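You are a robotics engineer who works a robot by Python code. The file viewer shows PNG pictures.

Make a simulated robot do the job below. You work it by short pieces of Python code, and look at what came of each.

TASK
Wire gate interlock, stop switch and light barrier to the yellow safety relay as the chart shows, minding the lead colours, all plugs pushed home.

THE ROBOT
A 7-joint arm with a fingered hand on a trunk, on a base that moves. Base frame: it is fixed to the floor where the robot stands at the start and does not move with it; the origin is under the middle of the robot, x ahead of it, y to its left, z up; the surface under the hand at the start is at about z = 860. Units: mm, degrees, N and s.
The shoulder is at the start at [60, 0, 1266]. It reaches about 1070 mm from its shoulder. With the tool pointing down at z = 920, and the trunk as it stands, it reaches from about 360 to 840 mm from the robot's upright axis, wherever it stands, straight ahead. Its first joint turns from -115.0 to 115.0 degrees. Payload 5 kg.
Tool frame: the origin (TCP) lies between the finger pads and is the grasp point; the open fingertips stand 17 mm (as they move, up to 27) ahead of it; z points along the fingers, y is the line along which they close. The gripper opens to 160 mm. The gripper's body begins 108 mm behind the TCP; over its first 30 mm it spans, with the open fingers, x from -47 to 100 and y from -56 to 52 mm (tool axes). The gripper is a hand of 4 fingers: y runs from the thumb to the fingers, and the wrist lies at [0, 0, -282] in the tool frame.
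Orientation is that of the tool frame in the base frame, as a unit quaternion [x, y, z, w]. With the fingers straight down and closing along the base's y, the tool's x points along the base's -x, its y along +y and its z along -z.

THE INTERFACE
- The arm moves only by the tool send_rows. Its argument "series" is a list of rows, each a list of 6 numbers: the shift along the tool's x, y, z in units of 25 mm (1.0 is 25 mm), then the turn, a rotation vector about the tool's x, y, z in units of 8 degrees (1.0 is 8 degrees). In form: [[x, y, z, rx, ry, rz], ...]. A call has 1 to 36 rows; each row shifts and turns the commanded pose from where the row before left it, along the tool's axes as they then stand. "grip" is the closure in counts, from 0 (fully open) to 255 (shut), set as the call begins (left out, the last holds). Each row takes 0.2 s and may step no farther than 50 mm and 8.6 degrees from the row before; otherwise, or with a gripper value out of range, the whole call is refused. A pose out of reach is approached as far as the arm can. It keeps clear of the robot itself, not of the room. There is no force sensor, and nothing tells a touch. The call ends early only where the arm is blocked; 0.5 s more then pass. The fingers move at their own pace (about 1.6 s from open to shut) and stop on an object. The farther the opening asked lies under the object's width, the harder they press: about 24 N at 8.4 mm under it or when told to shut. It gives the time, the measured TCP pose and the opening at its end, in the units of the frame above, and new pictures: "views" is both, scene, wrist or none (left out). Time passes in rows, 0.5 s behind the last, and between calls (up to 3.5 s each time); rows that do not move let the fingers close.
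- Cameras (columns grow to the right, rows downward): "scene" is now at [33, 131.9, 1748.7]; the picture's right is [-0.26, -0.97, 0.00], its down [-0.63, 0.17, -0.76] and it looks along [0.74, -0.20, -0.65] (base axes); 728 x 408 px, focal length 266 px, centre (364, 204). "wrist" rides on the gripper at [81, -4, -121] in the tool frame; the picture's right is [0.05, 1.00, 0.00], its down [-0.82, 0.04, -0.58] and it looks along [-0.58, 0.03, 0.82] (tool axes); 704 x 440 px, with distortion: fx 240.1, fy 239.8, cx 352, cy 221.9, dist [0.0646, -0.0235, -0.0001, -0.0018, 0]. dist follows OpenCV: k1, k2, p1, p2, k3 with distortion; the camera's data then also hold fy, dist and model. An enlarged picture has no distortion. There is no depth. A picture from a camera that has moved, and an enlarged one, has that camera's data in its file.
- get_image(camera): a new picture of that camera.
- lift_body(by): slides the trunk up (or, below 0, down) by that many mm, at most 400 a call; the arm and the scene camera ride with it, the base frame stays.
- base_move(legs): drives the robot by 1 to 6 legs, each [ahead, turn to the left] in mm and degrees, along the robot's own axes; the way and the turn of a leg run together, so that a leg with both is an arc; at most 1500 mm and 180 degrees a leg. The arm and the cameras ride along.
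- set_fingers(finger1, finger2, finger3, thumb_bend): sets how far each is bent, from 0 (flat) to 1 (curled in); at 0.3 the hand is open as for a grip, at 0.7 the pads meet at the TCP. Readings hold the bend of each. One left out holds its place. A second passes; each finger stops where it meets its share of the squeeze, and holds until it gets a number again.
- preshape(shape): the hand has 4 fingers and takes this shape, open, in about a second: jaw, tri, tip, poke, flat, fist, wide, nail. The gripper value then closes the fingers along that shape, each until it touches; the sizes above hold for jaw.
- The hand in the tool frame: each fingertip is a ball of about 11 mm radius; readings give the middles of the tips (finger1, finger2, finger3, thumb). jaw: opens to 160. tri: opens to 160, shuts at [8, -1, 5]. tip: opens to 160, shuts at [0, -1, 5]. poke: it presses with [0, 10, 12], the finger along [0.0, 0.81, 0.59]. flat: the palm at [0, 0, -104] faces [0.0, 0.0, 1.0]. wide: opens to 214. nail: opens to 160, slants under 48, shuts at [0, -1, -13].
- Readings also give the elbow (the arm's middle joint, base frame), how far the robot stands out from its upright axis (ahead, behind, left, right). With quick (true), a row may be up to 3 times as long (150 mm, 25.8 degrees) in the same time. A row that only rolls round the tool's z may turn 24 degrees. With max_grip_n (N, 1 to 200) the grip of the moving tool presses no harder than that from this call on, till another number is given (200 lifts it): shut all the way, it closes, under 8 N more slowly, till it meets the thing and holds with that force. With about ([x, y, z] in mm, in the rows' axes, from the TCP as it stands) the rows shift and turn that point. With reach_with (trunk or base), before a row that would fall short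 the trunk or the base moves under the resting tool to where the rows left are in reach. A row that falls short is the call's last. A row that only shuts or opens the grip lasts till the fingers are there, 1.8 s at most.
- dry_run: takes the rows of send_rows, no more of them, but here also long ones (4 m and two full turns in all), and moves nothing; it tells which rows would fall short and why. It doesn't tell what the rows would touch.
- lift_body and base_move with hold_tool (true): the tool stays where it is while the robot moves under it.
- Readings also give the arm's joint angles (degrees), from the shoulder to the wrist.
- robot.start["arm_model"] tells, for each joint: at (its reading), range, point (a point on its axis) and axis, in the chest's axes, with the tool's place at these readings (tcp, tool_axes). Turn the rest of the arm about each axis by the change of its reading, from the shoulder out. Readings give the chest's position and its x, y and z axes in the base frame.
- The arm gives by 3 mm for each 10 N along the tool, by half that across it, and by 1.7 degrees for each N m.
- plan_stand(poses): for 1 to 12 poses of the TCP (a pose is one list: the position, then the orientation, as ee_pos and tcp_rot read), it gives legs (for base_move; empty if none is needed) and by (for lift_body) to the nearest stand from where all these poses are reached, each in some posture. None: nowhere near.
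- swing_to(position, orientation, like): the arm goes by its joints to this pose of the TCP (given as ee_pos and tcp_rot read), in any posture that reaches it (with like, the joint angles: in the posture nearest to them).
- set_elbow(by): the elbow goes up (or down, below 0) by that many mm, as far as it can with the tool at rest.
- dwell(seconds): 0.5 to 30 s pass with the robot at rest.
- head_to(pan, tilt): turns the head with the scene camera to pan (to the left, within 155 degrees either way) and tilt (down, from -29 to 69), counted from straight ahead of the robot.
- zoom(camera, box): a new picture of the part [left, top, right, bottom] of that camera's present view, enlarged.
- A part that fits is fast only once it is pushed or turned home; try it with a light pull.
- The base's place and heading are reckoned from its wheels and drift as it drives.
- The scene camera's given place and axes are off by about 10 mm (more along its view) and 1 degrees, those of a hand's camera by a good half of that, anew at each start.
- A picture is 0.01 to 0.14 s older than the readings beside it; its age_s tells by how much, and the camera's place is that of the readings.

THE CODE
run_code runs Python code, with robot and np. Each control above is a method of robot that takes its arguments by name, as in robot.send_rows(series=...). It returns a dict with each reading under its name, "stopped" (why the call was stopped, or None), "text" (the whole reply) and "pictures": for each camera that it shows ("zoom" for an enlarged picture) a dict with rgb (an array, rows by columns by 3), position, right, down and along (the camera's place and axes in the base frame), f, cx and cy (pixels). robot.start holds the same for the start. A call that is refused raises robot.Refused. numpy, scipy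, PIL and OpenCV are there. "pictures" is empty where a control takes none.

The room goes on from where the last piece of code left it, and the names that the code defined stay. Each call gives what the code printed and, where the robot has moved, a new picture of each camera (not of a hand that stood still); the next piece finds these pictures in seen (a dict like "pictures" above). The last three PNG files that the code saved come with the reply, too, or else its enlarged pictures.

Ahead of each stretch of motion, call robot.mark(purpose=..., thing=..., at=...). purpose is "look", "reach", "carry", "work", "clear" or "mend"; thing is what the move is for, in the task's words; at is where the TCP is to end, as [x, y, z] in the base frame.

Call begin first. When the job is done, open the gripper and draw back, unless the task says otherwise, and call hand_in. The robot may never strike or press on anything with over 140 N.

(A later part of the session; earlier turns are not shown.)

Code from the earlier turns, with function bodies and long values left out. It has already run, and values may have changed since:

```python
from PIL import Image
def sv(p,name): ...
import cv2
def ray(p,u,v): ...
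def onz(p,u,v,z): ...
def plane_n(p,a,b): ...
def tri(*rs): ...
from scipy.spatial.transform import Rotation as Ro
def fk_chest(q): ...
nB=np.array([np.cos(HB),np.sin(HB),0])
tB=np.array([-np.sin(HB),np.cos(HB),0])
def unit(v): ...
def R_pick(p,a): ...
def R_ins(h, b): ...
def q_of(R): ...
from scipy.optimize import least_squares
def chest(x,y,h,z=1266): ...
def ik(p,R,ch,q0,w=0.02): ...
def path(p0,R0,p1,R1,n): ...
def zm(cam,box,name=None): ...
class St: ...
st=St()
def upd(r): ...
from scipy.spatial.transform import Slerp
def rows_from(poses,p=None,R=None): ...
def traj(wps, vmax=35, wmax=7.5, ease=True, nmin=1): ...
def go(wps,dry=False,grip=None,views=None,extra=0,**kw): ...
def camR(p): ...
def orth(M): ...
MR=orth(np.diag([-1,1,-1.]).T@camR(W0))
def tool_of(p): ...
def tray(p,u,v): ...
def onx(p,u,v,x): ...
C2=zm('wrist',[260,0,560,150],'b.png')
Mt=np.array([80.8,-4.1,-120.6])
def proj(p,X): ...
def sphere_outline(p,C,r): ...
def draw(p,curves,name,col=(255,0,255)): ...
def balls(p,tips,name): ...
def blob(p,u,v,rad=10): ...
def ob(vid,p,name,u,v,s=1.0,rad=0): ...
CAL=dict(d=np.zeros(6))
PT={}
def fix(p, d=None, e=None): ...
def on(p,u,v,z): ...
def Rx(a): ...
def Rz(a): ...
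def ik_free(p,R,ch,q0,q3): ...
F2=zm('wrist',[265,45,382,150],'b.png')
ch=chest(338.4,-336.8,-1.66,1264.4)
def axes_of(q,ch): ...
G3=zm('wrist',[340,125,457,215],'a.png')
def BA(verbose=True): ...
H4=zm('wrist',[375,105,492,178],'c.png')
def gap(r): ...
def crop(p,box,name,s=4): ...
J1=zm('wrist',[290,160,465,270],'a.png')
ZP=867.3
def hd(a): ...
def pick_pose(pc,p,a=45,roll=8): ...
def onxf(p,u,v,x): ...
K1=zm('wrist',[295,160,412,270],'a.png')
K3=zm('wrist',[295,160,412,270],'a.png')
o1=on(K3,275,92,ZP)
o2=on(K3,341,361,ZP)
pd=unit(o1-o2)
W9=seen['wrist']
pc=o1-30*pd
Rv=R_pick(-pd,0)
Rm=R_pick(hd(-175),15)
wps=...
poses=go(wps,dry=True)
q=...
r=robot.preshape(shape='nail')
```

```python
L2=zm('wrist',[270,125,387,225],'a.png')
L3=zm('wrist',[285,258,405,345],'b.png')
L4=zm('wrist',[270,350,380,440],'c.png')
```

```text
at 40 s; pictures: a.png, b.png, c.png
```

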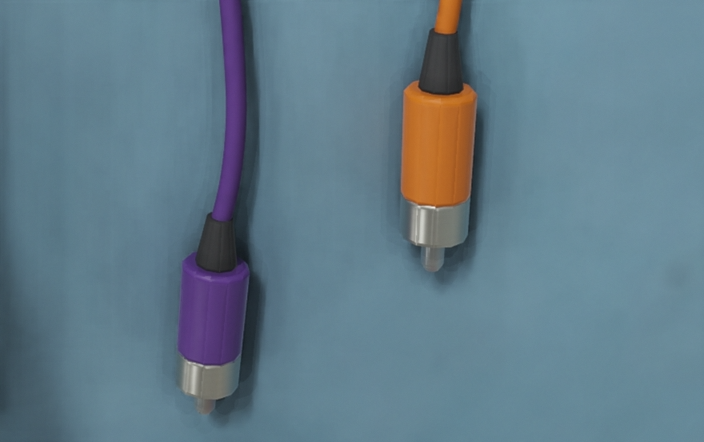

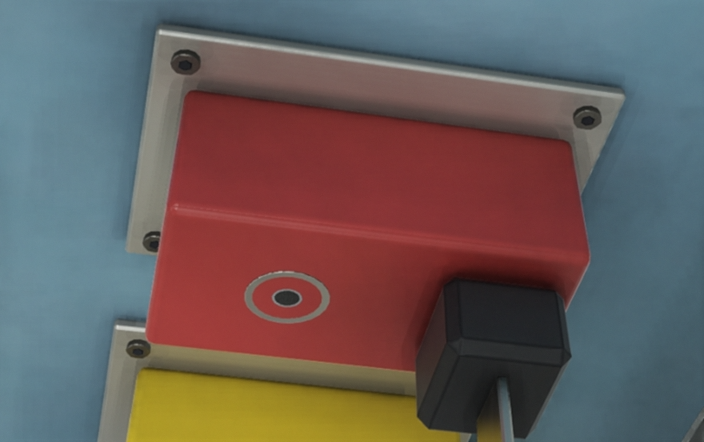

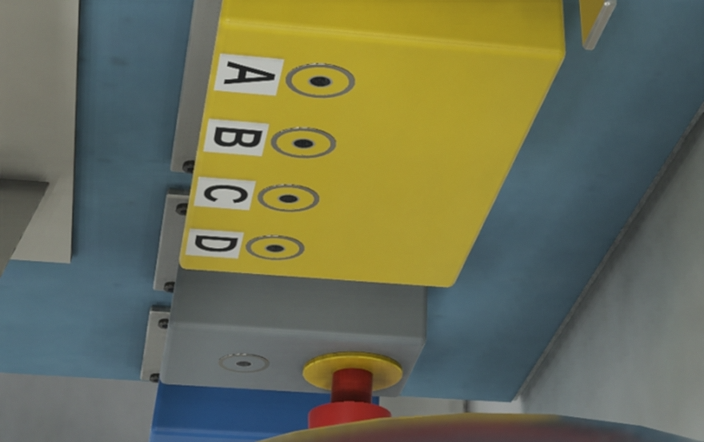

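```python
ob(8,L3,'G',287,298,.7,20);ob(8,L3,'g1',185,63,1.2);ob(8,L3,'g2',587.5,118.5,1.2);ob(8,L3,'r1',138,350,1.5)
for k,uv in dict(A=(320,81),B=(303,143),C=(288,198),D=(275,248),S=(243,364)).items(): ob(8,L4,k,*uv,.7,14)
ob(8,L2,'ppin',205,405,2.5);ob(8,L2,'prel',221,219,2.5)
BA()
ZP=(PT['ppin'][2]+PT['prel'][2])/2
def onv(p,vid,u,v,z): return onz(fix(p,e=CAL['E'].get(vid)),u,v,z)
o1=onv(L2,8,432,261,ZP);o2=onv(L2,8,446,31,ZP);pd=unit(o1-o2);print(o1,o2,np.linalg.norm(o1-o2),np.degrees(np.arctan2(pd[1],pd[0])))
print('width',np.linalg.norm(onv(L2,8,401,150,ZP)-onv(L2,8,474,152,ZP)))
```

```text
mount [ 1.68 -1.98  1.24  0.53  0.22 -0.1 ] +- [0.48 0.33 1.34 0.06 0.1  0.22] cost 17.9 n 66 stands [ 0.09 -0.56  0.04]
  A [ 911.7 -411.9  903.9] [1.2 0.9 1.2] 0.4
  B [ 916.1 -455.8  903.9] [1.4 1.  1.2] 0.4
  C [ 920.5 -499.6  903.9] [1.5 1.1 1.3] 0.2
  D [ 924.9 -543.3  903.9] [1.7 1.2 1.3] 0.1
  G [ 898.5 -278.7  904. ] [0.7 0.8 1.2] 0.5
  L [ 957.  -810.1  891.6] [21.6 41.8 37.3] 0.0
  S [ 937.2 -667.1  903.6] [2.3 1.7 1.4] 0.1
  g1 [ 858.9 -243.4  864.7] [0.6 0.9 1.3] 0.5
  g2 [ 970.  -232.2  864.8] [0.7 0.8 1.3] 0.6
  mb [ 768.2 -185.5  862.4] [0.7 1.1 1.4] 0.8
  mh [ 728.5 -183.1  896.7] [0.6 1.1 1.2] 0.6
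  mp [ 756.9 -192.2  896.4] [0.6 1.  1.2] 0.9
  ms1 [ 759.5 -177.8  865.4] [1.9 1.9 2.1] 0.5
  ms2 [748.6 -67.2 865.4] [2.  1.  2.2] 0.3
  opin [ 859.1 -109.5  867.2] [0.5 0.8 1.4] 0.5
  orel [854.7 -56.7 867.7] [0.7 0.8 2. ] 0.8
  ppin [ 821.5 -160.6  867.2] [0.5 1.  1.4] 1.0
  prel [ 816.2 -108.8  867.9] [0.5 0.8 1.5] 0.8
  r1 [ 872.3 -377.5  864.6] [1.  1.1 1.3] 0.9
{5: [0.01, -0.31, 0.13, -0.04, -0.01, -0.02], 6: [-0.34, 0.3, -0.05, 0.04, 0.02, -0.04], 7: [0.18, -0.18, -0.48, 0.03, 0.01, 0.06], 8: [0.12, 0.19, -0.04, 0.01, -0.02, -0.0]}
[ 865.71017891 -104.87549233  867.55322831] [853.2655512  -53.58318003 867.55322831] 52.780394662764635 -76.36232043176679
width 16.23500820578865
at 40 s; pictures: none, as the robot has not moved
```

```python
robot.mark(purpose='reach',thing='orange lead plug',at=[859,-76,862])
pc=o1-30*pd
Rv=R_pick(-pd,0)
r=go([(np.r_[pc[:2],910]+Rv[:,1]*1.0,Rv)],vmax=12,grip=214)
M1=zm('wrist',[265,130,440,260],'a.png');print(tool_of(M1)[0]-st.cp)
```

```text
t 42.2 pos [859.5 -76.1 911.3] err [-0.1 -0.6  1.3] rot err [-0.05 -0.25  0.17] q [-27.7  44.1   4.5 105.8 -15.3  34.8  12.1] 
 bend [0.02, 0.68, 0.02, 0.94] tips [[29.9, 123.6, -14.3], [0.1, 24.5, -12.3], [-29.6, 125.3, -14.5], [0.4, -36.3, -10.7]] w 42.8 elbow [665.2, -204.5, 1513.7]
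[-0.97676752 -0.00142377  0.41055757]
at 43 s; pictures: scene, wrist, a.png
```

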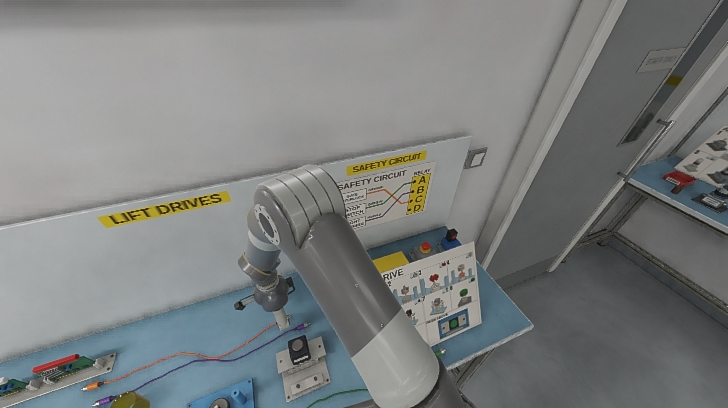

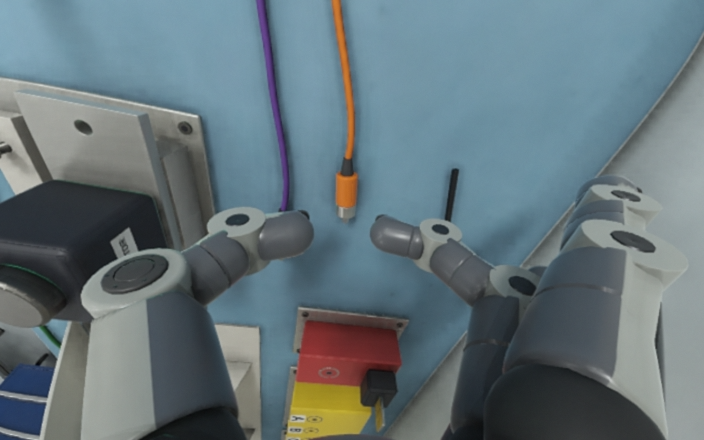

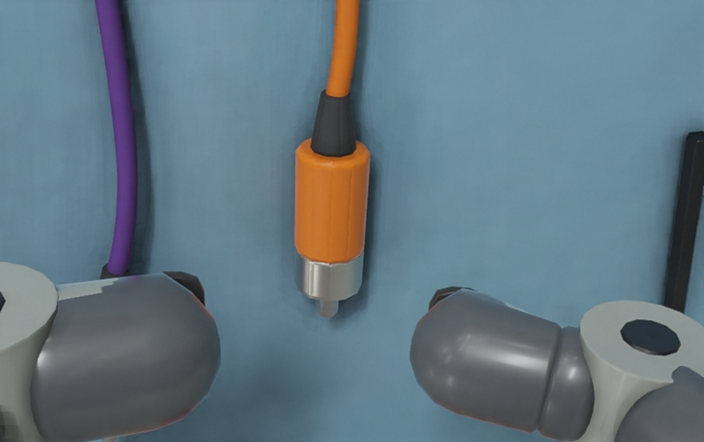

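```python
r=go([(st.cp+[0,0,-30]+Rv[:,1]*2,Rv)],vmax=10)
M2=zm('wrist',[265,150,440,280],'a.png');print(tool_of(M2)[0]-st.cp)
```

```text
t 44.2 pos [861.7 -74.2 879.4] err [ 0.1  0.8 -0.6] rot err [-0.05 -0.25  0.17] q [-28.1  48.1   4.1 104.4 -14.9  31.7  13.2] 
 bend [0.01, 0.69, 0.01, 0.54] tips [[29.9, 125.2, -15.2], [0.4, 23.3, -11.6], [-29.5, 124.5, -13.6], [0.4, -26.1, -14.0]] w 26.2 elbow [680.6, -195.1, 1491.5]
[-1.72518961  1.51949391 -1.60951862]
at 44 s; pictures: scene, wrist, a.png
```

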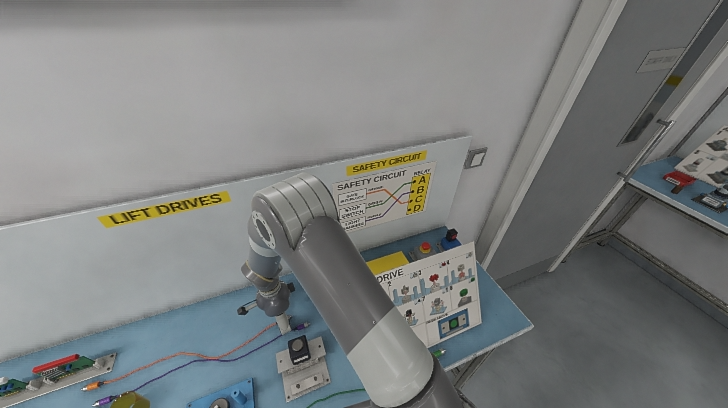

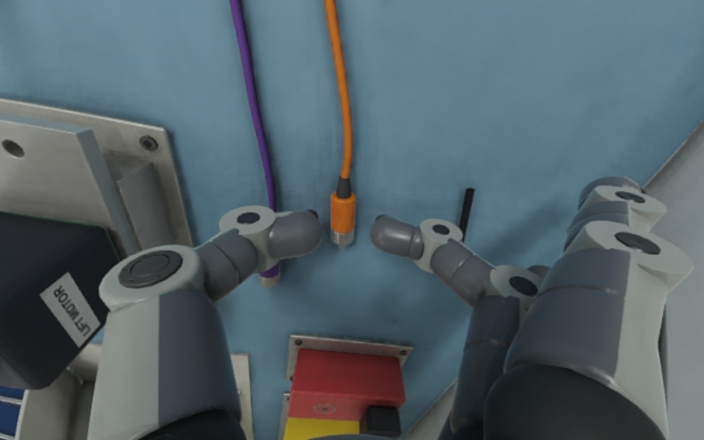

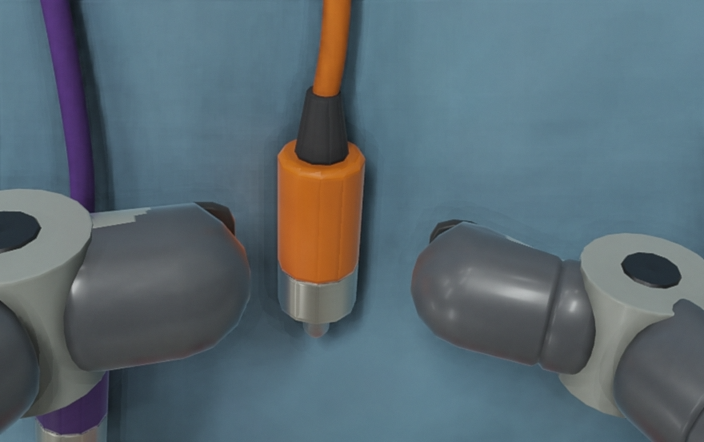

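```python
r=go([(np.r_[(st.cp-Rv[:,1]*1.3)[:2],860.8],Rv)],vmax=8,ease=False)
r=robot.send_rows(series=[[0]*6],grip=255,max_grip_n=5);upd(r);print(r['time_s'],r['ee_pos'],r['bend'],r['fingertips'],r['gripper_width'],gap(r))
M3=zm('wrist',[285,180,402,280],'a.png');print(tool_of(M3)[0]-st.cp)
```

```text
t 45.3 pos [860.3 -76.4 862. ] err [ 0.  -1.1  1.2] rot err [-0.05 -0.25  0.17] q [-28.3  50.3   3.8 103.9 -14.5  29.8  13.9] 
 bend [0.01, 0.69, 0.01, 0.54] tips [[29.9, 125.2, -15.2], [0.4, 23.3, -11.6], [-29.5, 124.5, -13.6], [0.4, -26.1, -14.0]] w 26.2 elbow [688.2, -190.7, 1479.1]
46.8 [861.1, -76.1, 861.6] [0.11, 0.73, 0.1, 0.58] [[29.8, 114.1, -5.9], [-0.2, 14.0, -10.6], [-30.0, 114.4, -5.7], [-0.1, -19.1, -14.6]] 8.3 33.3
[0.16302701 0.77287144 2.41739703]
at 47 s; pictures: scene, wrist, a.png
```

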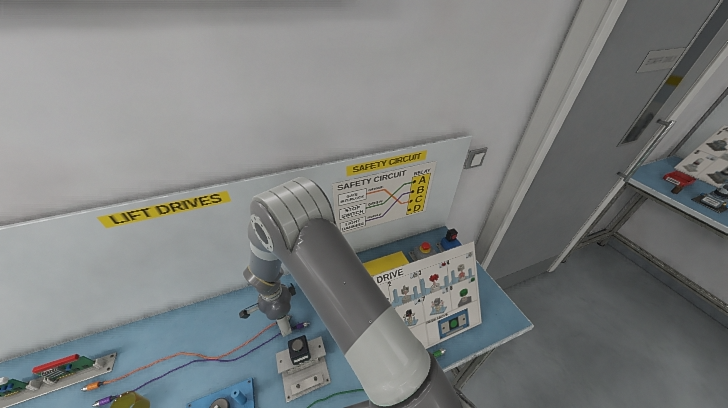

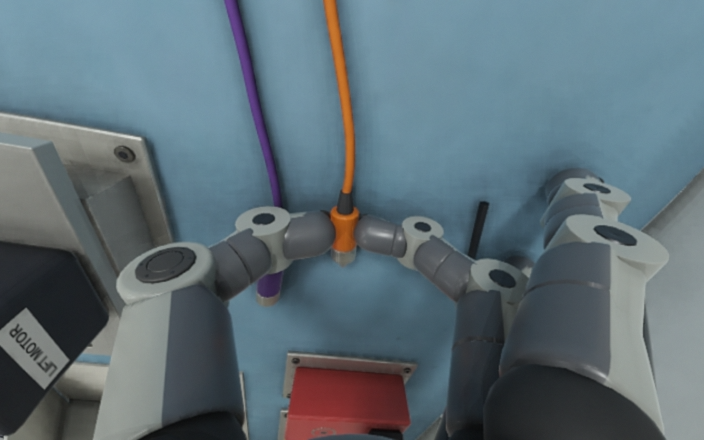

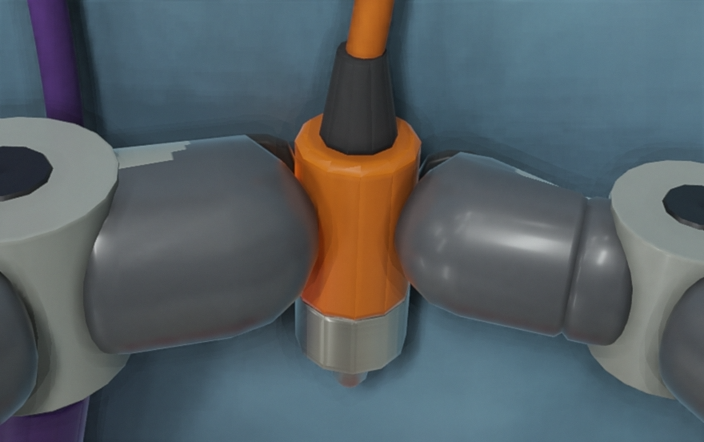

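```python
robot.mark(purpose='carry',thing='orange lead plug',at=[860,-76,893])
r=go([(st.cp+[0,0,32],Rv)],vmax=8,ease=False);print(gap(r))
M4=zm('wrist',[285,180,402,280],'a.png')
M5=zm('scene',[235,280,325,350],'b.png')
```

```text
t 48.0 pos [858.3 -75.3 894.2] err [-2.   0.   1.4] rot err [ 0.13 -0.39  0.17] q [-28.1  46.1   4.2 105.5 -14.9  32.7  12.9] 
 bend [0.21, 0.73, 0.17, 0.58] tips [[30.4, 102.2, 0.6], [-0.2, 14.0, -10.6], [-30.3, 104.7, -0.2], [-0.1, -19.1, -14.6]] w 8.2 elbow [672.3, -197.7, 1501.7]
33.3
at 48 s; pictures: scene, wrist, a.png, b.png
```

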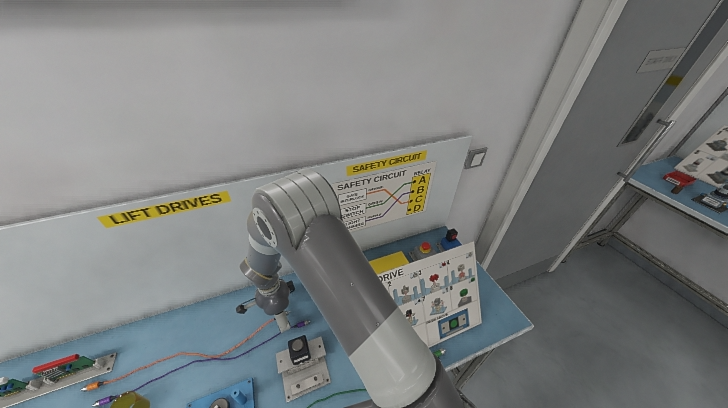

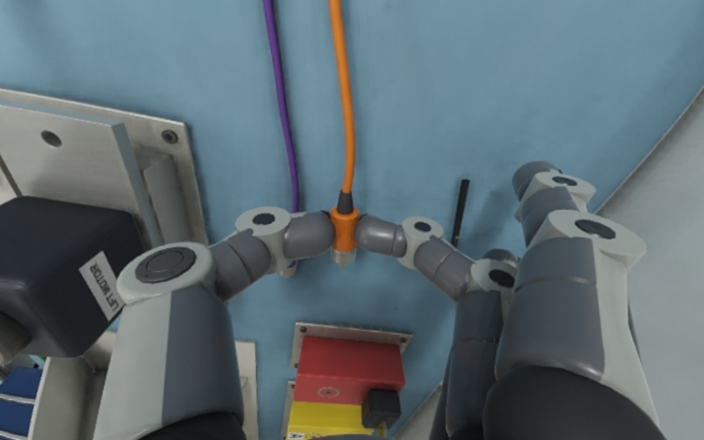

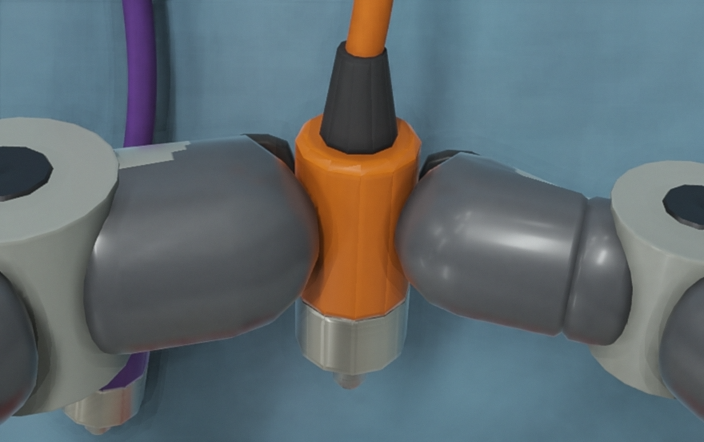

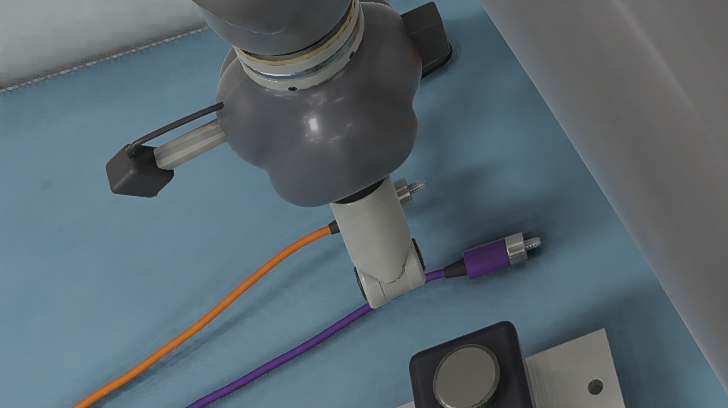

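```python
ZT=904.2
W10=seen['wrist']
N1=zm('wrist',[280,310,420,440],'a.png')
pts={'L3':[onv(L3,8,*uv,ZT-0.6) for uv in [(175,209),(400,238),(585,259),(163,270),(148,338),(300,361)]],
     'F2':[onv(F2,5,*uv,ZT-0.6) for uv in [(518,260),(330,246),(155,238),(523,190),(525,118),(400,107)]]}
for k,v in pts.items():
    print(k,[np.round([(x-PT['G'])@nB,(x-PT['G'])@tB],1).tolist() for x in v])
print('head',[np.round([(x-PT['G'])@nB,(x-PT['G'])@tB,x[2]],1).tolist() for x in [tri(ray(fix(L3),455,346),ray(fix(F2),264,148))[0],tri(ray(fix(L3),567,355),ray(fix(F2),160,145))[0],tri(ray(fix(L4),590,46),ray(fix(C2),73,178))[0]]])
print('relay',[np.round([(x-PT['A'])@nB,(x-PT['A'])@tB],1).tolist() for x in [onv(L4,8,*uv,ZT) for uv in [(218,22),(563,52),(180,265),(453,286)]]])
print('stop',[np.round([(x-PT['S'])@nB,(x-PT['S'])@tB],1).tolist() for x in [onv(L4,8,*uv,ZT) for uv in [(170,322),(425,338),(162,383),(304,372),(402,374)]]])
print(np.degrees(np.arctan2(*(PT['A']-PT['D'])[[1,0]])))
```

```text
L3 [[-32.4, 29.8], [24.0, 29.2], [72.0, 29.7], [-32.8, 5.0], [-33.7, -25.5], [8.2, -28.6]]
F2 [[-33.0, 30.3], [21.8, 29.5], [72.0, 30.7], [-34.0, 3.0], [-34.2, -26.8], [4.7, -27.8]]
head [[38.9, 19.5, 925.3], [67.0, 20.4, 925.0], [38.7, 51.4, 977.8]]
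relay [[-34.9, 31.5], [72.1, 32.8], [-34.3, -153.2], [73.1, -155.4]]
stop [[-34.1, 44.1], [72.4, 44.2], [-33.2, -28.6], [27.1, -4.5], [69.9, 0.2]]
95.70413106118777
at 48 s; pictures: a.png
```

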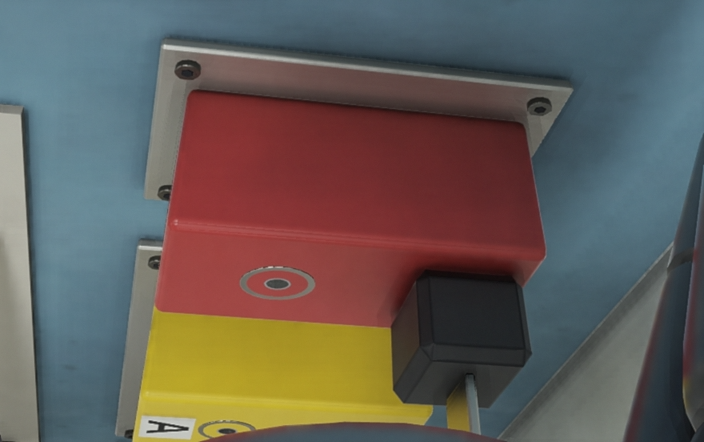

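```python
HB=np.radians(5.7); nB=np.array([np.cos(HB),np.sin(HB),0]); tB=np.array([-np.sin(HB),np.cos(HB),0])
def trayf(p,u,v):
    tp,R=tool_of(p);o,d=ray(fix(p),u,v);return R.T@(o-tp),R.T@d
def onzt(p,u,v,z):
    o,d=trayf(p,u,v);return o+d*(z-o[2])/d[2]
for z in (-5.6,):
    a=onzt(M4,349,376,z);b=onzt(M4,369,47,z);print(a,b,np.linalg.norm(a-b))
ax_t=unit(a-b);mid_t=a-30*ax_t
DG=unit(nB-tB)
def corner(): 
    c=PT['G']-34.3*nB+30.7*tB;c[2]=ZT;return c
def place_pose(ax_t,mid_t,e=9.5,dz=0):
    yaw=np.degrees(np.arctan2(ax_t[1],ax_t[0]))
    R=R_pick(DG,0)@Rz(-yaw);return corner()+e*DG+[0,0,8+dz]-R@mid_t,R
pp,Rp=place_pose(ax_t,mid_t);print(pp,Rp@ax_t,DG)
Rh=Slerp([0,1],Ro.from_matrix([st.cR,Rp]))(0.35).as_matrix()
wps=[([868,-130,945],Rh),(pp+[0,0,25],Rp)]
poses=go(wps,dry=True,vmax=25)
```

```text
[-31.08387229  -2.01138996  -5.6       ] [23.28913283 -1.43909667 -5.6       ] 54.37601682017189
[ 868.89176759 -255.57899679  906.6       ] [ 0.77384021 -0.63338087  0.        ] [ 0.77384021 -0.63338087  0.        ]
11 every row is in reach
fingertips at the last pose, as now bent (base frame): [[908.0, -159.0, 930.0], [878.0, -245.0, 943.0], [958.0, -193.0, 933.0], [857.0, -271.0, 946.0]]
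at 48 s; pictures: scene, wrist
```

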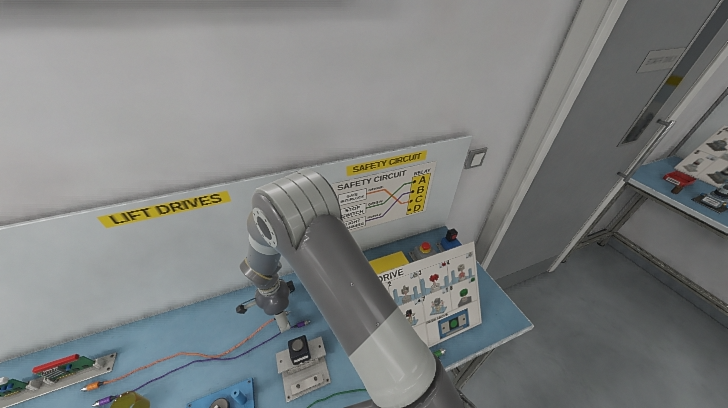

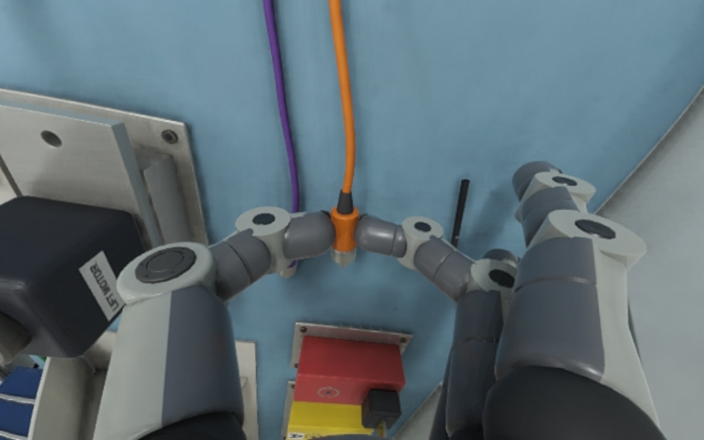

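```python
def sim(wps,q=None,p0=None,R0=None,show=3,pts_t=()):
    sp,sR=st.cp,st.cR
    if p0 is not None: st.cp,st.cR=np.array(p0,float),R0
    poses=traj(wps);st.cp,st.cR=sp,sR
    q=st.q if q is None else q
    for i,(p,R) in enumerate(poses):
        q,e,pts=ik(p,R,ch,q)
        if i%show==0 or i==len(poses)-1 or e>1: print(i,q.round(),round(e,1),'wrist',pts[5].round(),'elbow',pts[3].round(),[(p+R@np.array(t)).round().tolist() for t in pts_t])
    return q
q1=ik(pp,Rp,ch,st.q)[0];print(q1.round())
pcs=corner()+9.5*DG+[0,0,11]
for a in (52,):
    pg,Rg=pick_pose(pcs,DG,a,3.4)
    print('via decreasing heading')
    q2=sim([(pp+[0,40,70],R_pick(hd(50),10)),(pg+[0,10,50],R_pick(hd(-20),45)),(pg,Rg)],q1,pp,Rp,pts_t=[[30,124,-14],[-30,124,-14]])
    print('via increasing heading')
    q3=sim([(pp+[0,40,70],R_pick(hd(230),10)),(pg+[0,10,50],R_pick(hd(-60),45)),(pg,Rg)],q1,pp,Rp,pts_t=[[30,124,-14],[-30,124,-14]])
```

```text
[ -0.  42.  13. 115. -28.  29. -31.]
via decreasing heading
0 [ -0.  41.  13. 115. -27.  30. -29.] 0.0 wrist [ 869. -255. 1193.] elbow [ 682. -336. 1531.] [[930.0, -141.0, 926.0], [975.0, -181.0, 926.0]]
3 [ -2.  38.  12. 116. -18.  30. -15.] 0.0 wrist [ 867. -251. 1217.] elbow [ 665. -329. 1548.] [[967.0, -156.0, 955.0], [993.0, -209.0, 952.0]]
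6 [ -4.  34.  10. 118.  -9.  30.  -1.] 0.0 wrist [ 861. -251. 1237.] elbow [ 648. -322. 1562.] [[990.0, -187.0, 978.0], [994.0, -246.0, 972.0]]
9 [ -7.  32.   6. 120.  -0.  28.  14.] 0.0 wrist [ 851. -252. 1250.] elbow [ 633. -313. 1574.] [[995.0, -228.0, 992.0], [978.0, -284.0, 984.0]]
12 [-11.  30.   2. 122.   8.  25.  30.] 0.0 wrist [ 838. -253. 1254.] elbow [ 622. -302. 1581.] [[983.0, -272.0, 996.0], [946.0, -318.0, 986.0]]
15 [-13.  27.   2. 131.  23.   4.  46.] 0.0 wrist [ 781. -250. 1242.] elbow [ 604. -297. 1592.] [[953.0, -310.0, 1008.0], [906.0, -341.0, 989.0]]
18 [-15.  27.   5. 139.  38. -20.  64.] 0.0 wrist [ 728. -233. 1220.] elbow [ 604. -288. 1591.] [[911.0, -342.0, 1013.0], [860.0, -356.0, 984.0]]
21 [-20.  31.   6. 142.  56. -42.  84.] 0.0 wrist [ 691. -203. 1189.] elbow [ 620. -259. 1574.] [[863.0, -362.0, 1008.0], [817.0, -358.0, 970.0]]
24 [-30.  39.   5. 137.  80. -57.  97.] 0.0 wrist [ 683. -150. 1150.] elbow [ 639. -204. 1539.] [[817.0, -363.0, 992.0], [781.0, -345.0, 948.0]]
27 [-36.  50.   4. 126. 100. -64. 100.] 0.0 wrist [ 705. -102. 1091.] elbow [ 664. -155. 1481.] [[789.0, -352.0, 955.0], [760.0, -328.0, 908.0]]
via increasing heading
0 [  0.  41.  14. 115. -29.  31. -34.] 0.0 wrist [ 871. -252. 1193.] elbow [ 683. -339. 1529.] [[916.0, -134.0, 925.0], [965.0, -168.0, 924.0]]
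3 [  3.  41.  21. 113. -35.  40. -54.] 0.0 wrist [ 883. -231. 1218.] elbow [ 678. -348. 1535.] [[869.0, -108.0, 949.0], [928.0, -122.0, 946.0]]
6 [  5.  40.  26. 110. -40.  48. -74.] 0.0 wrist [ 893. -211. 1238.] elbow [ 676. -353. 1536.] [[823.0, -105.0, 970.0], [882.0, -97.0, 965.0]]
9 [  6.  41.  29. 108. -45.  55. -94.] 0.0 wrist [ 899. -192. 1251.] elbow [ 678. -355. 1535.] [[783.0, -124.0, 987.0], [834.0, -94.0, 979.0]]
12 [   5.   42.   32.  107.  -51.   60. -112.] 0.0 wrist [ 900. -174. 1253.] elbow [ 682. -352. 1531.] [[755.0, -159.0, 995.0], [792.0, -113.0, 984.0]]
15 [  -4.   42.   28.  107.  -63.   66. -120.] 0.0 wrist [ 879. -121. 1239.] elbow [ 684. -310. 1527.] [[742.0, -201.0, 989.0], [762.0, -148.0, 969.0]]
18 [ -12.   43.   24.  110.  -75.   69. -126.] 0.0 wrist [ 841.  -86. 1215.] elbow [ 680. -272. 1524.] [[741.0, -250.0, 990.0], [743.0, -199.0, 959.0]]
21 [ -19.   43.   20.  116.  -88.   70. -130.] 0.0 wrist [ 791.  -72. 1184.] elbow [ 672. -239. 1522.] [[753.0, -298.0, 995.0], [739.0, -255.0, 956.0]]
24 [ -26.   47.   14.  124. -108.   69. -124.] 0.0 wrist [ 729.  -87. 1128.] elbow [ 674. -203. 1502.] [[778.0, -338.0, 979.0], [751.0, -309.0, 933.0]]
26 [ -29.   51.   11.  126. -119.   70. -118.] 0.0 wrist [ 704. -102. 1091.] elbow [ 684. -183. 1478.] [[789.0, -352.0, 955.0], [760.0, -328.0, 908.0]]
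at 48 s; pictures: none, as the robot has not moved
```

```python
print('gusset foot',on(C2,340,219,864).round(),'inner',on(C2,598,235,864).round(),'base corner',on(C2,329,318,864).round(),on(C2,629,332,864).round())
r=go(wps,vmax=25);print(gap(r))
O1=zm('wrist',[285,165,402,285],'a.png');print(tool_of(O1)[0]-st.cp)
O2=zm('scene',[255,250,375,360],'b.png')
```

```text
gusset foot [ 810. -366.  864.] inner [ 637. -385.  864.] base corner [ 812. -282.  864.] [ 625. -304.  864.]
t 50.7 pos [ 869.4 -255.7  932.6] err [ 0.5 -0.1  1. ] rot err [ 0.29 -0.22 -0.46] q [ 1.000e-01  3.780e+01  1.360e+01  1.163e+02 -2.580e+01  3.200e+01
 -3.430e+01] 
 bend [0.22, 0.73, 0.17, 0.58] tips [[30.1, 99.8, 2.1], [-0.2, 14.0, -10.6], [-30.3, 104.7, -0.2], [-0.1, -19.1, -14.6]] w 8.2 elbow [665.3, -336.6, 1543.9]
33.3
[-1.65690339  0.21125944  2.40823267]
at 51 s; pictures: scene, wrist, a.png, b.png
```

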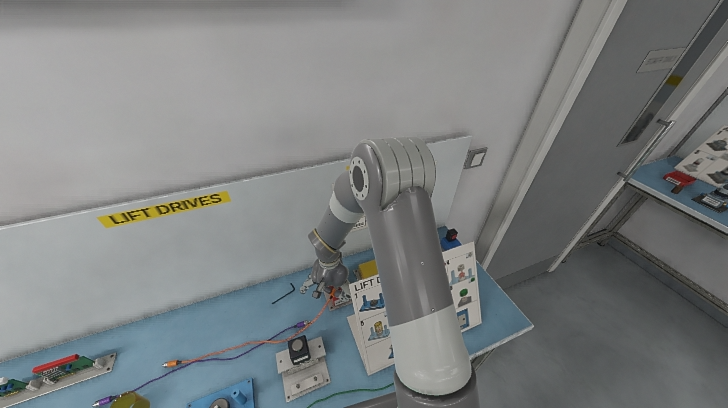

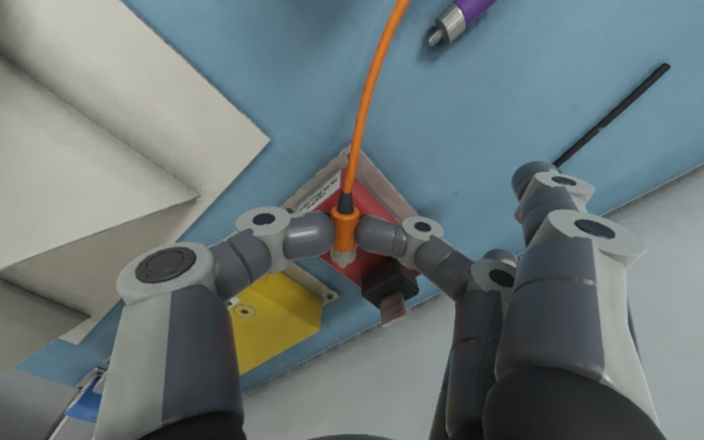

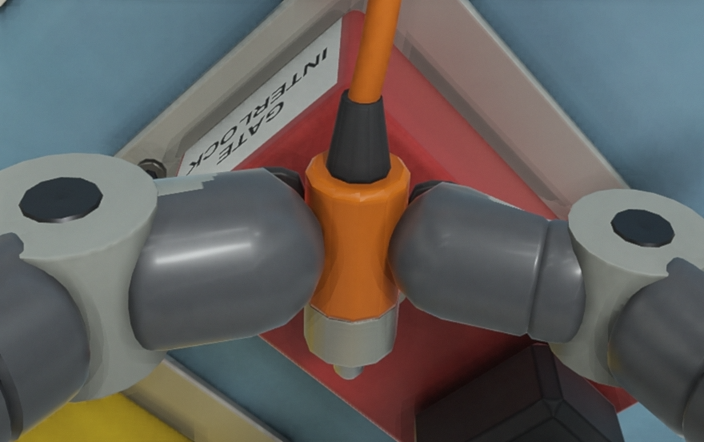

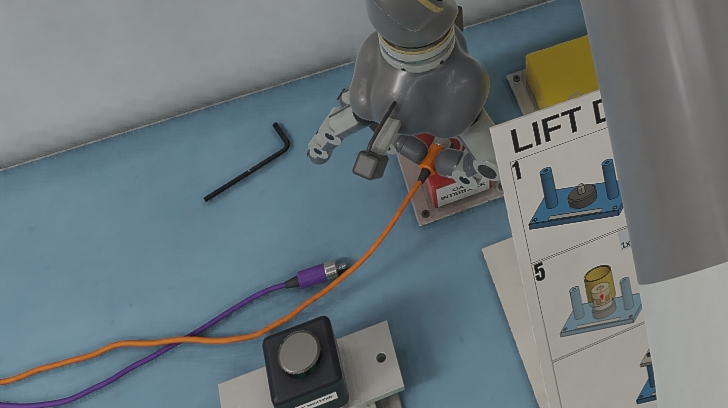

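```python
def line(a,b,n=30): return np.array(a)+np.outer(np.linspace(0,1,n),np.array(b)-np.array(a))
def boxedges():
    c=corner();return [line(c,c+107*nB),line(c,c-61*tB),line(c-61*tB,c-61*tB+107*nB),line(c,c-[0,0,41],12)]
def cmdcam(p):
    # the picture's camera, placed by the commanded pose
    q=dict(p);Rc=st.cR@MR;q.update(position=st.cp+st.cR@Mt,right=Rc[:,0],down=Rc[:,1],along=Rc[:,2]);return fix(q)
O3=zm('wrist',[260,130,440,310])
draw(O3,[proj(fix(O3),e) for e in boxedges()],'a.png',(0,255,0))
```

```text
at 51 s; pictures: a.png
```

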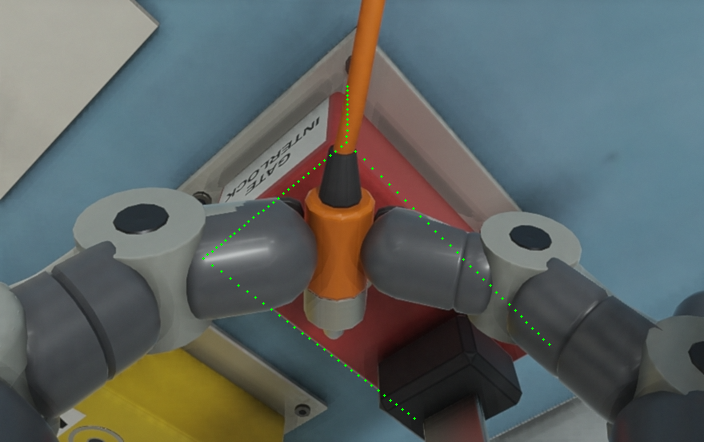

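```python
robot.mark(purpose='carry',thing='orange lead plug',at=[872,-258,907])
pp,Rp=place_pose(ax_t,mid_t,e=13.5,dz=-0.8)
r=go([(pp+[0,0,8],Rp),(pp,Rp)],vmax=9);print(gap(r))
r=robot.send_rows(series=[[0]*6],grip=218);upd(r);print(r['time_s'],r['ee_pos'],r['bend'],r['fingertips'],r['gripper_width'],gap(r))
O4=zm('wrist',[285,165,402,285],'a.png');print(tool_of(O4)[0]-st.cp)
O5=zm('scene',[255,250,375,360],'b.png')
```

```text
t 52.1 pos [ 871.3 -256.9  906.6] err [-0.7  1.2  0.8] rot err [ 0.07 -0.15  0.16] q [ -0.9  41.2  12.3 115.3 -26.3  29.1 -33. ] 
 bend [0.22, 0.73, 0.17, 0.58] tips [[30.1, 99.8, 2.1], [-0.2, 14.0, -10.6], [-30.3, 104.7, -0.2], [-0.1, -19.1, -14.6]] w 8.2 elbow [682.5, -333.1, 1525.4]
33.3
53.5 [871.3, -257.2, 907.0] [0.02, 0.7, 0.03, 0.55] [[29.9, 124.5, -14.1], [0.0, 22.6, -12.3], [-29.0, 123.7, -13.4], [-0.5, -23.7, -14.4]] 23.1 46.4
[-1.93892941  1.37697077  1.28873872]
at 54 s; pictures: scene, wrist, a.png, b.png
```

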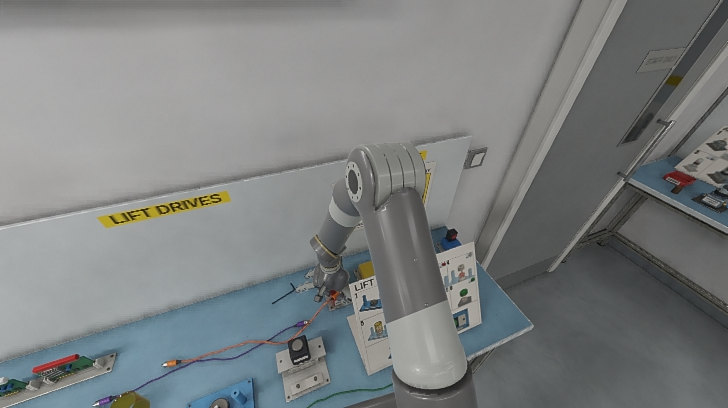

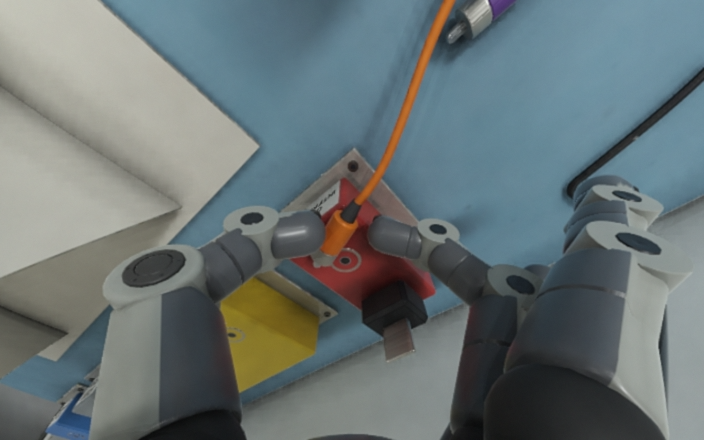

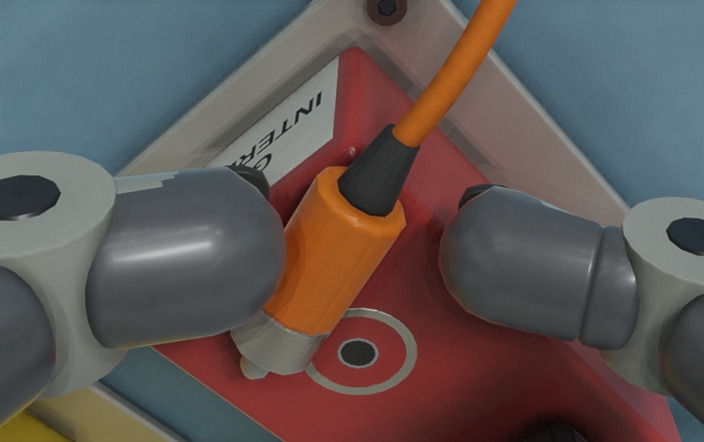

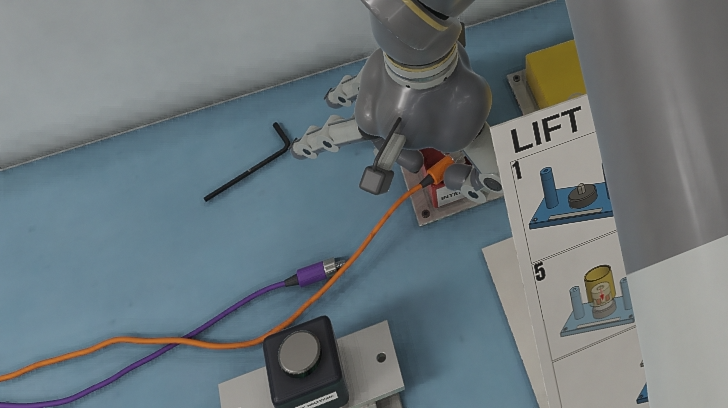

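```python
DIM=dict(rp=2.3,sp=7.2,rc=7.5,sc=-10.,rb=7.9,sb=-34.,r1=4.6,r2=2.9,sr=-46.)
def plug_curves(o,a,D=DIM):
    # o: middle of the collar's face, a: axis toward the tip, camera axes. Returns [(name, points)]
    e1=unit(-(o-(o@a)*a));e2=np.cross(a,e1);d=-(o@e1);out=[]
    def ring(s,r,th): return o+s*a+r*(np.outer(np.cos(th),e1)+np.outer(np.sin(th),e2))
    def sil(n,s0,s1,r0,r1,k):
        for sg in (1,-1):
            out.append((n,np.array([ring(s,r,np.array([sg*np.arccos(r/d)]))[0] for s,r in zip(np.linspace(s0,s1,k),np.linspace(r0,r1,k))])))
    behind=(o@a)>0
    sil('collar',-1,D['sc']+1,D['rc'],D['rc'],6);sil('body',D['sc']-1,D['sb']+1,D['rb'],D['rb'],12)
    sil('relief',D['sb']-5,D['sr']+.5,D['r1']+(D['r2']-D['r1'])*5/12,D['r2'],5)
    hid=max(0,(D['rc'])*(o@a)/d) 
    if hid<D['sp']-1: sil('pin',hid+.7,D['sp'],D['rp'],D['rp'],4)
    th=np.linspace(-1.3,1.3,15)
    out.append(('front',ring(0,D['rc'],th)));out.append(('joint',ring(D['sc'],D['rb'],th)));out.append(('end',ring(D['sr'],D['r2'],np.linspace(-.8,.8,5))))
    out.append(('root',ring(D['sb']-1,D['r1'],np.linspace(-1.2,1.2,7))))
    C=o+D['sp']*a;v=unit(C);w1=unit(a-(a@v)*v);w2=np.cross(v,w1);t=np.linspace(-1.4,1.4,9)
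    out.append(('tip',C+D['rp']*(np.outer(np.cos(t),w1)+np.outer(np.sin(t),w2))))
    return out
def pix(p,X): return np.c_[p['cx']+p['f']*X[:,0]/X[:,2],p['cy']+p['f']*X[:,1]/X[:,2]]
def cdir(p,u,v): return unit([(u-p['cx'])/p['f'],(v-p['cy'])/p['f'],1])
def fit_plug(p,o,a,name=None,free=(),ranges=(9,6,4,3,2.5),hide=(),D0=None,prior=None):
    img=cv2.GaussianBlur(p['rgb'].astype(np.float32),(0,0),0.8);D=dict(D0 or DIM);o=np.array(o,float);a=unit(a)
    b1=unit(np.cross(a,[0.2,0.1,1]));b2=np.cross(a,b1)
    def unpack(x):
        DD=dict(D);DD.update({k:x[5+i] for i,k in enumerate(free)});return x[:3],unit(a+x[3]/30*b1+x[4]/30*b2),DD
    x=np.r_[o,0,0,[D[k] for k in free]]
    for rg in ranges:
        oo,aa,DD=unpack(x);cs=plug_curves(oo,aa,DD);names=[n for n,c in cs];ncs=len(cs)
        P=[pix(p,c) for n,c in cs];N=[]
        for q in P:
            t=np.gradient(q,axis=0);t/=np.linalg.norm(t,axis=1)[:,None];N.append(np.c_[-t[:,1],t[:,0]])
        lab=np.concatenate([[n]*len(q) for n,q in zip(names,P)]);P=np.vstack(P);N=np.vstack(N)
        ts=np.arange(-rg-1,rg+1.01,0.5);G=P[:,None]+ts[None,:,None]*N[:,None]
        prof=cv2.remap(img,G[...,0].astype(np.float32),G[...,1].astype(np.float32),cv2.INTER_LINEAR,borderMode=cv2.BORDER_REPLICATE)
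        g=np.linalg.norm(prof[:,4:]-prof[:,:-4],axis=2);tt=ts[2:-2];k=(g*np.exp(-(tt/rg)**2/2)).argmax(1);ii=np.arange(len(k))
        km=np.clip(k,1,len(tt)-2);den=g[ii,km-1]-2*g[ii,km]+g[ii,km+1];sub=np.clip(np.where(den<-1e-6,0.5*(g[ii,km-1]-g[ii,km+1])/np.minimum(den,-1e-6),0),-1,1)
        E=P+(tt[km]+0.5*sub)[:,None]*N;w=np.clip((g[ii,k]-5)/20,0,1)*(k>0)*(k<len(tt)-1)
        w=w*(P[:,0]>2)*(P[:,0]<img.shape[1]-3)*(P[:,1]>2)*(P[:,1]<img.shape[0]-3)
        for (u,v,rr) in hide: w=w*(np.hypot(P[:,0]-u,P[:,1]-v)>rr)
        def f(x):
            oo,aa,DD=unpack(x);c2=plug_curves(oo,aa,DD)
            if len(c2)!=ncs: c2=[c for c in c2 if c[0]!='pin'] if len(c2)>ncs else c2[:6]+cs[6:8]+c2[6:]
            Q=np.vstack([pix(p,c) for n,c in c2]);res=((Q-E)*N).sum(1)*w
            return res if prior is None else np.r_[res,prior(oo,aa)]
        s=least_squares(f,x,loss='cauchy',f_scale=max(rg/4,0.8));x=s.x
    oo,aa,DD=unpack(x);res=s.fun[:len(w)]
    if name:
        im=p['rgb'].copy()
        for u,v in np.vstack([pix(p,c) for n,c in plug_curves(oo,aa,DD)]): cv2.circle(im,(int(round(u)),int(round(v))),1,(0,255,0),-1)
        Image.fromarray(im).save(name)
    return oo,aa,DD,float(np.sqrt(np.median(res[w>.3]**2))*1.48)
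def w2c(p,X,a=None):
    q=fix(p);Rc=camR(q);return Rc.T@(np.array(X)-q['position']),Rc.T@np.array(a)
def c2w(p,o,a):
    q=fix(p);Rc=camR(q);return q['position']+Rc@o,Rc@a
def c2t(o,a):
    dR=Ro.from_rotvec(np.radians(CAL['d'][3:])).as_matrix();return Mt+MR@(CAL['d'][:3]+dR@o),MR@dR@a
def t2c(o,a):
    dR=Ro.from_rotvec(np.radians(CAL['d'][3:])).as_matrix();return dR.T@(MR.T@(np.array(o)-Mt)-CAL['d'][:3]),(MR@dR).T@np.array(a)
def init_z(p,uv1,uv2,z1,z2=None):
    A=on(p,*uv1,z1);B=on(p,*uv2,z1 if z2 is None else z2);a=unit(A-B);return w2c(p,A-DIM['sp']*a,a)
res=[]
for p,uv1,uv2,nm in [(M2,(316,325),(327,90),'a.png'),(M1,(328,309),(339,92),None),(L2,(432,261),(446,31),None),(H4,(225,91),(349,452),'b.png'),(G3,(320,79),(392,335),None),(J1,(223,124),(309,339),None),(K1,(243,47),(368,329),'c.png')]:
    o,a=init_z(p,uv1,uv2,868)
    def pr(oo,aa,p=p):
        X,A=c2w(p,oo,aa);return np.array([(X[2]-867.8)*30,A[2]*300])
    o,a,D,rms=fit_plug(p,o,a,nm,free=list(DIM),prior=pr,ranges=(8,6,4,3));res.append([D[k] for k in DIM]);print({k:round(v,2) for k,v in D.items()},round(rms,2))
print(np.median(res,0).round(2))
```

```text
{'rp': np.float64(2.82), 'sp': np.float64(6.52), 'rc': np.float64(7.84), 'sc': np.float64(-9.87), 'rb': np.float64(7.85), 'sb': np.float64(-32.4), 'r1': np.float64(5.05), 'r2': np.float64(2.91), 'sr': np.float64(-45.29)} 0.18
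{'rp': np.float64(2.35), 'sp': np.float64(7.16), 'rc': np.float64(7.66), 'sc': np.float64(-10.03), 'rb': np.float64(7.89), 'sb': np.float64(-32.76), 'r1': np.float64(5.01), 'r2': np.float64(2.76), 'sr': np.float64(-45.63)} 0.45
{'rp': np.float64(2.19), 'sp': np.float64(7.3), 'rc': np.float64(7.67), 'sc': np.float64(-10.08), 'rb': np.float64(7.92), 'sb': np.float64(-32.94), 'r1': np.float64(5.08), 'r2': np.float64(2.75), 'sr': np.float64(-45.85)} 0.51
code57:9: RuntimeWarning: invalid value encountered in arccos
  out.append((n,np.array([ring(s,r,np.array([sg*np.arccos(r/d)]))[0] for s,r in zip(np.linspace(s0,s1,k),np.linspace(r0,r1,k))])))
{'rp': np.float64(2.76), 'sp': np.float64(6.9), 'rc': np.float64(7.85), 'sc': np.float64(-9.81), 'rb': np.float64(7.79), 'sb': np.float64(-188.21), 'r1': np.float64(357.82), 'r2': np.float64(-170.63), 'sr': np.float64(172.87)} 0.35
{'rp': np.float64(3.14), 'sp': np.float64(6.27), 'rc': np.float64(7.53), 'sc': np.float64(-9.91), 'rb': np.float64(7.79), 'sb': np.float64(-32.97), 'r1': np.float64(5.11), 'r2': np.float64(2.95), 'sr': np.float64(-46.07)} 0.41
{'rp': np.float64(2.73), 'sp': np.float64(6.71), 'rc': np.float64(7.83), 'sc': np.float64(-9.79), 'rb': np.float64(7.86), 'sb': np.float64(-32.76), 'r1': np.float64(5.02), 'r2': np.float64(2.98), 'sr': np.float64(-45.63)} 0.3
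{'rp': np.float64(2.73), 'sp': np.float64(6.84), 'rc': np.float64(7.9), 'sc': np.float64(-9.81), 'rb': np.float64(7.91), 'sb': np.float64(-32.79), 'r1': np.float64(5.07), 'r2': np.float64(3.03), 'sr': np.float64(-45.7)} 0.23
[  2.73   6.84   7.83  -9.87   7.86 -32.79   5.07   2.91 -45.63]
at 54 s; pictures: a.png, b.png, c.png
```

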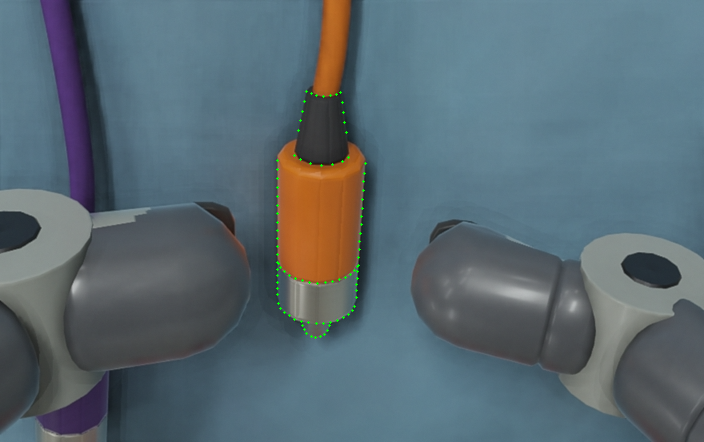

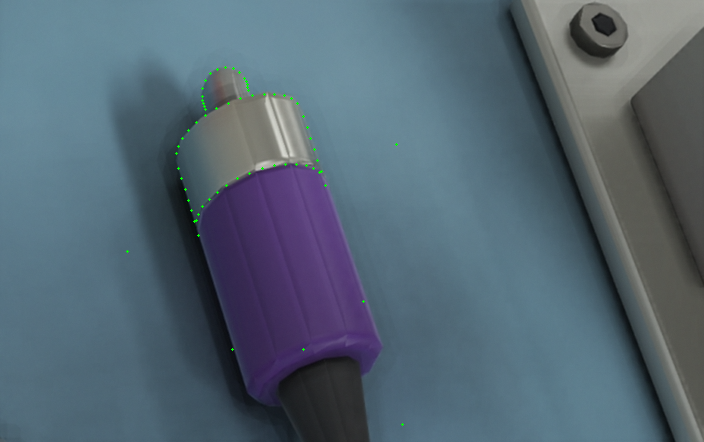

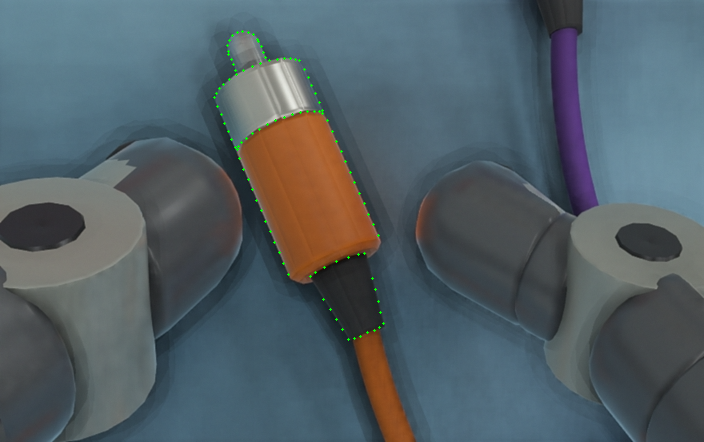

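```python
DIM.update(rp=2.73,sp=6.8,rc=7.85,sc=-9.83,rb=7.87,sb=-32.75,r1=5.05,r2=2.95,sr=-45.6)
def desc(X,A): return f"face {X.round(1)} head {np.degrees(np.arctan2(A[1],A[0])):.1f} up {np.degrees(np.arcsin(A[2])):.1f}"
for p,uv1,uv2 in [(M2,(316,325),(327,90)),(M1,(328,309),(339,92)),(G3,(320,79),(392,335)),(J1,(223,124),(309,339)),(K1,(243,47),(368,329))]:
    o,a=init_z(p,uv1,uv2,868);o,a,D,rms=fit_plug(p,o,a);print(desc(*c2w(p,o,a)),round(rms,2))
o,a=t2c(np.array([-24,-2,-5.6]),[-1,0,0]);o,a,D,rms=fit_plug(M4,o,a,'b.png',hide=[(235,245,90),(480,235,90)]);print('in hand',[x.round(2) for x in c2t(o,a)],rms)
o,a=init_z(O4,(254,364),(405,135),913);o,a,D,rms=fit_plug(O4,o,a,'a.png',hide=[(200,260,92)],ranges=(14,10,7,4,3));X,A=c2w(O4,o,a);print(desc(X,A),rms)
for s in (0,-22,-34,-46): print(s,np.round([(X+s*A-corner())@nB,(X+s*A-corner())@tB,(X+s*A)[2]],1))
```

```text
face [861.8 -95.1 867.4] head -75.8 up -0.6 0.27
face [862.4 -96.7 867.9] head -75.8 up -0.4 0.4
face [ 822.1 -153.3  868.5] head -83.9 up 0.0 0.5
face [870.  -95.1 867.8] head -66.4 up -0.9 0.28
face [869.6 -95.6 868.3] head -66.5 up -0.8 0.28
in hand [array([-21.4 ,  -2.13,  -7.08]), array([-1.,  0., -0.])] 0.5880741042068166
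face [ 879.2 -284.2  912.8] head -64.8 up 1.0 0.5258492120161955
0 [ 14.6 -34.2 912.8]
-22 [  7.2 -13.5 912.4]
-34 [  3.2  -2.2 912.2]
-46 [-8.00e-01  9.10e+00  9.12e+02]
at 54 s; pictures: b.png, a.png
```

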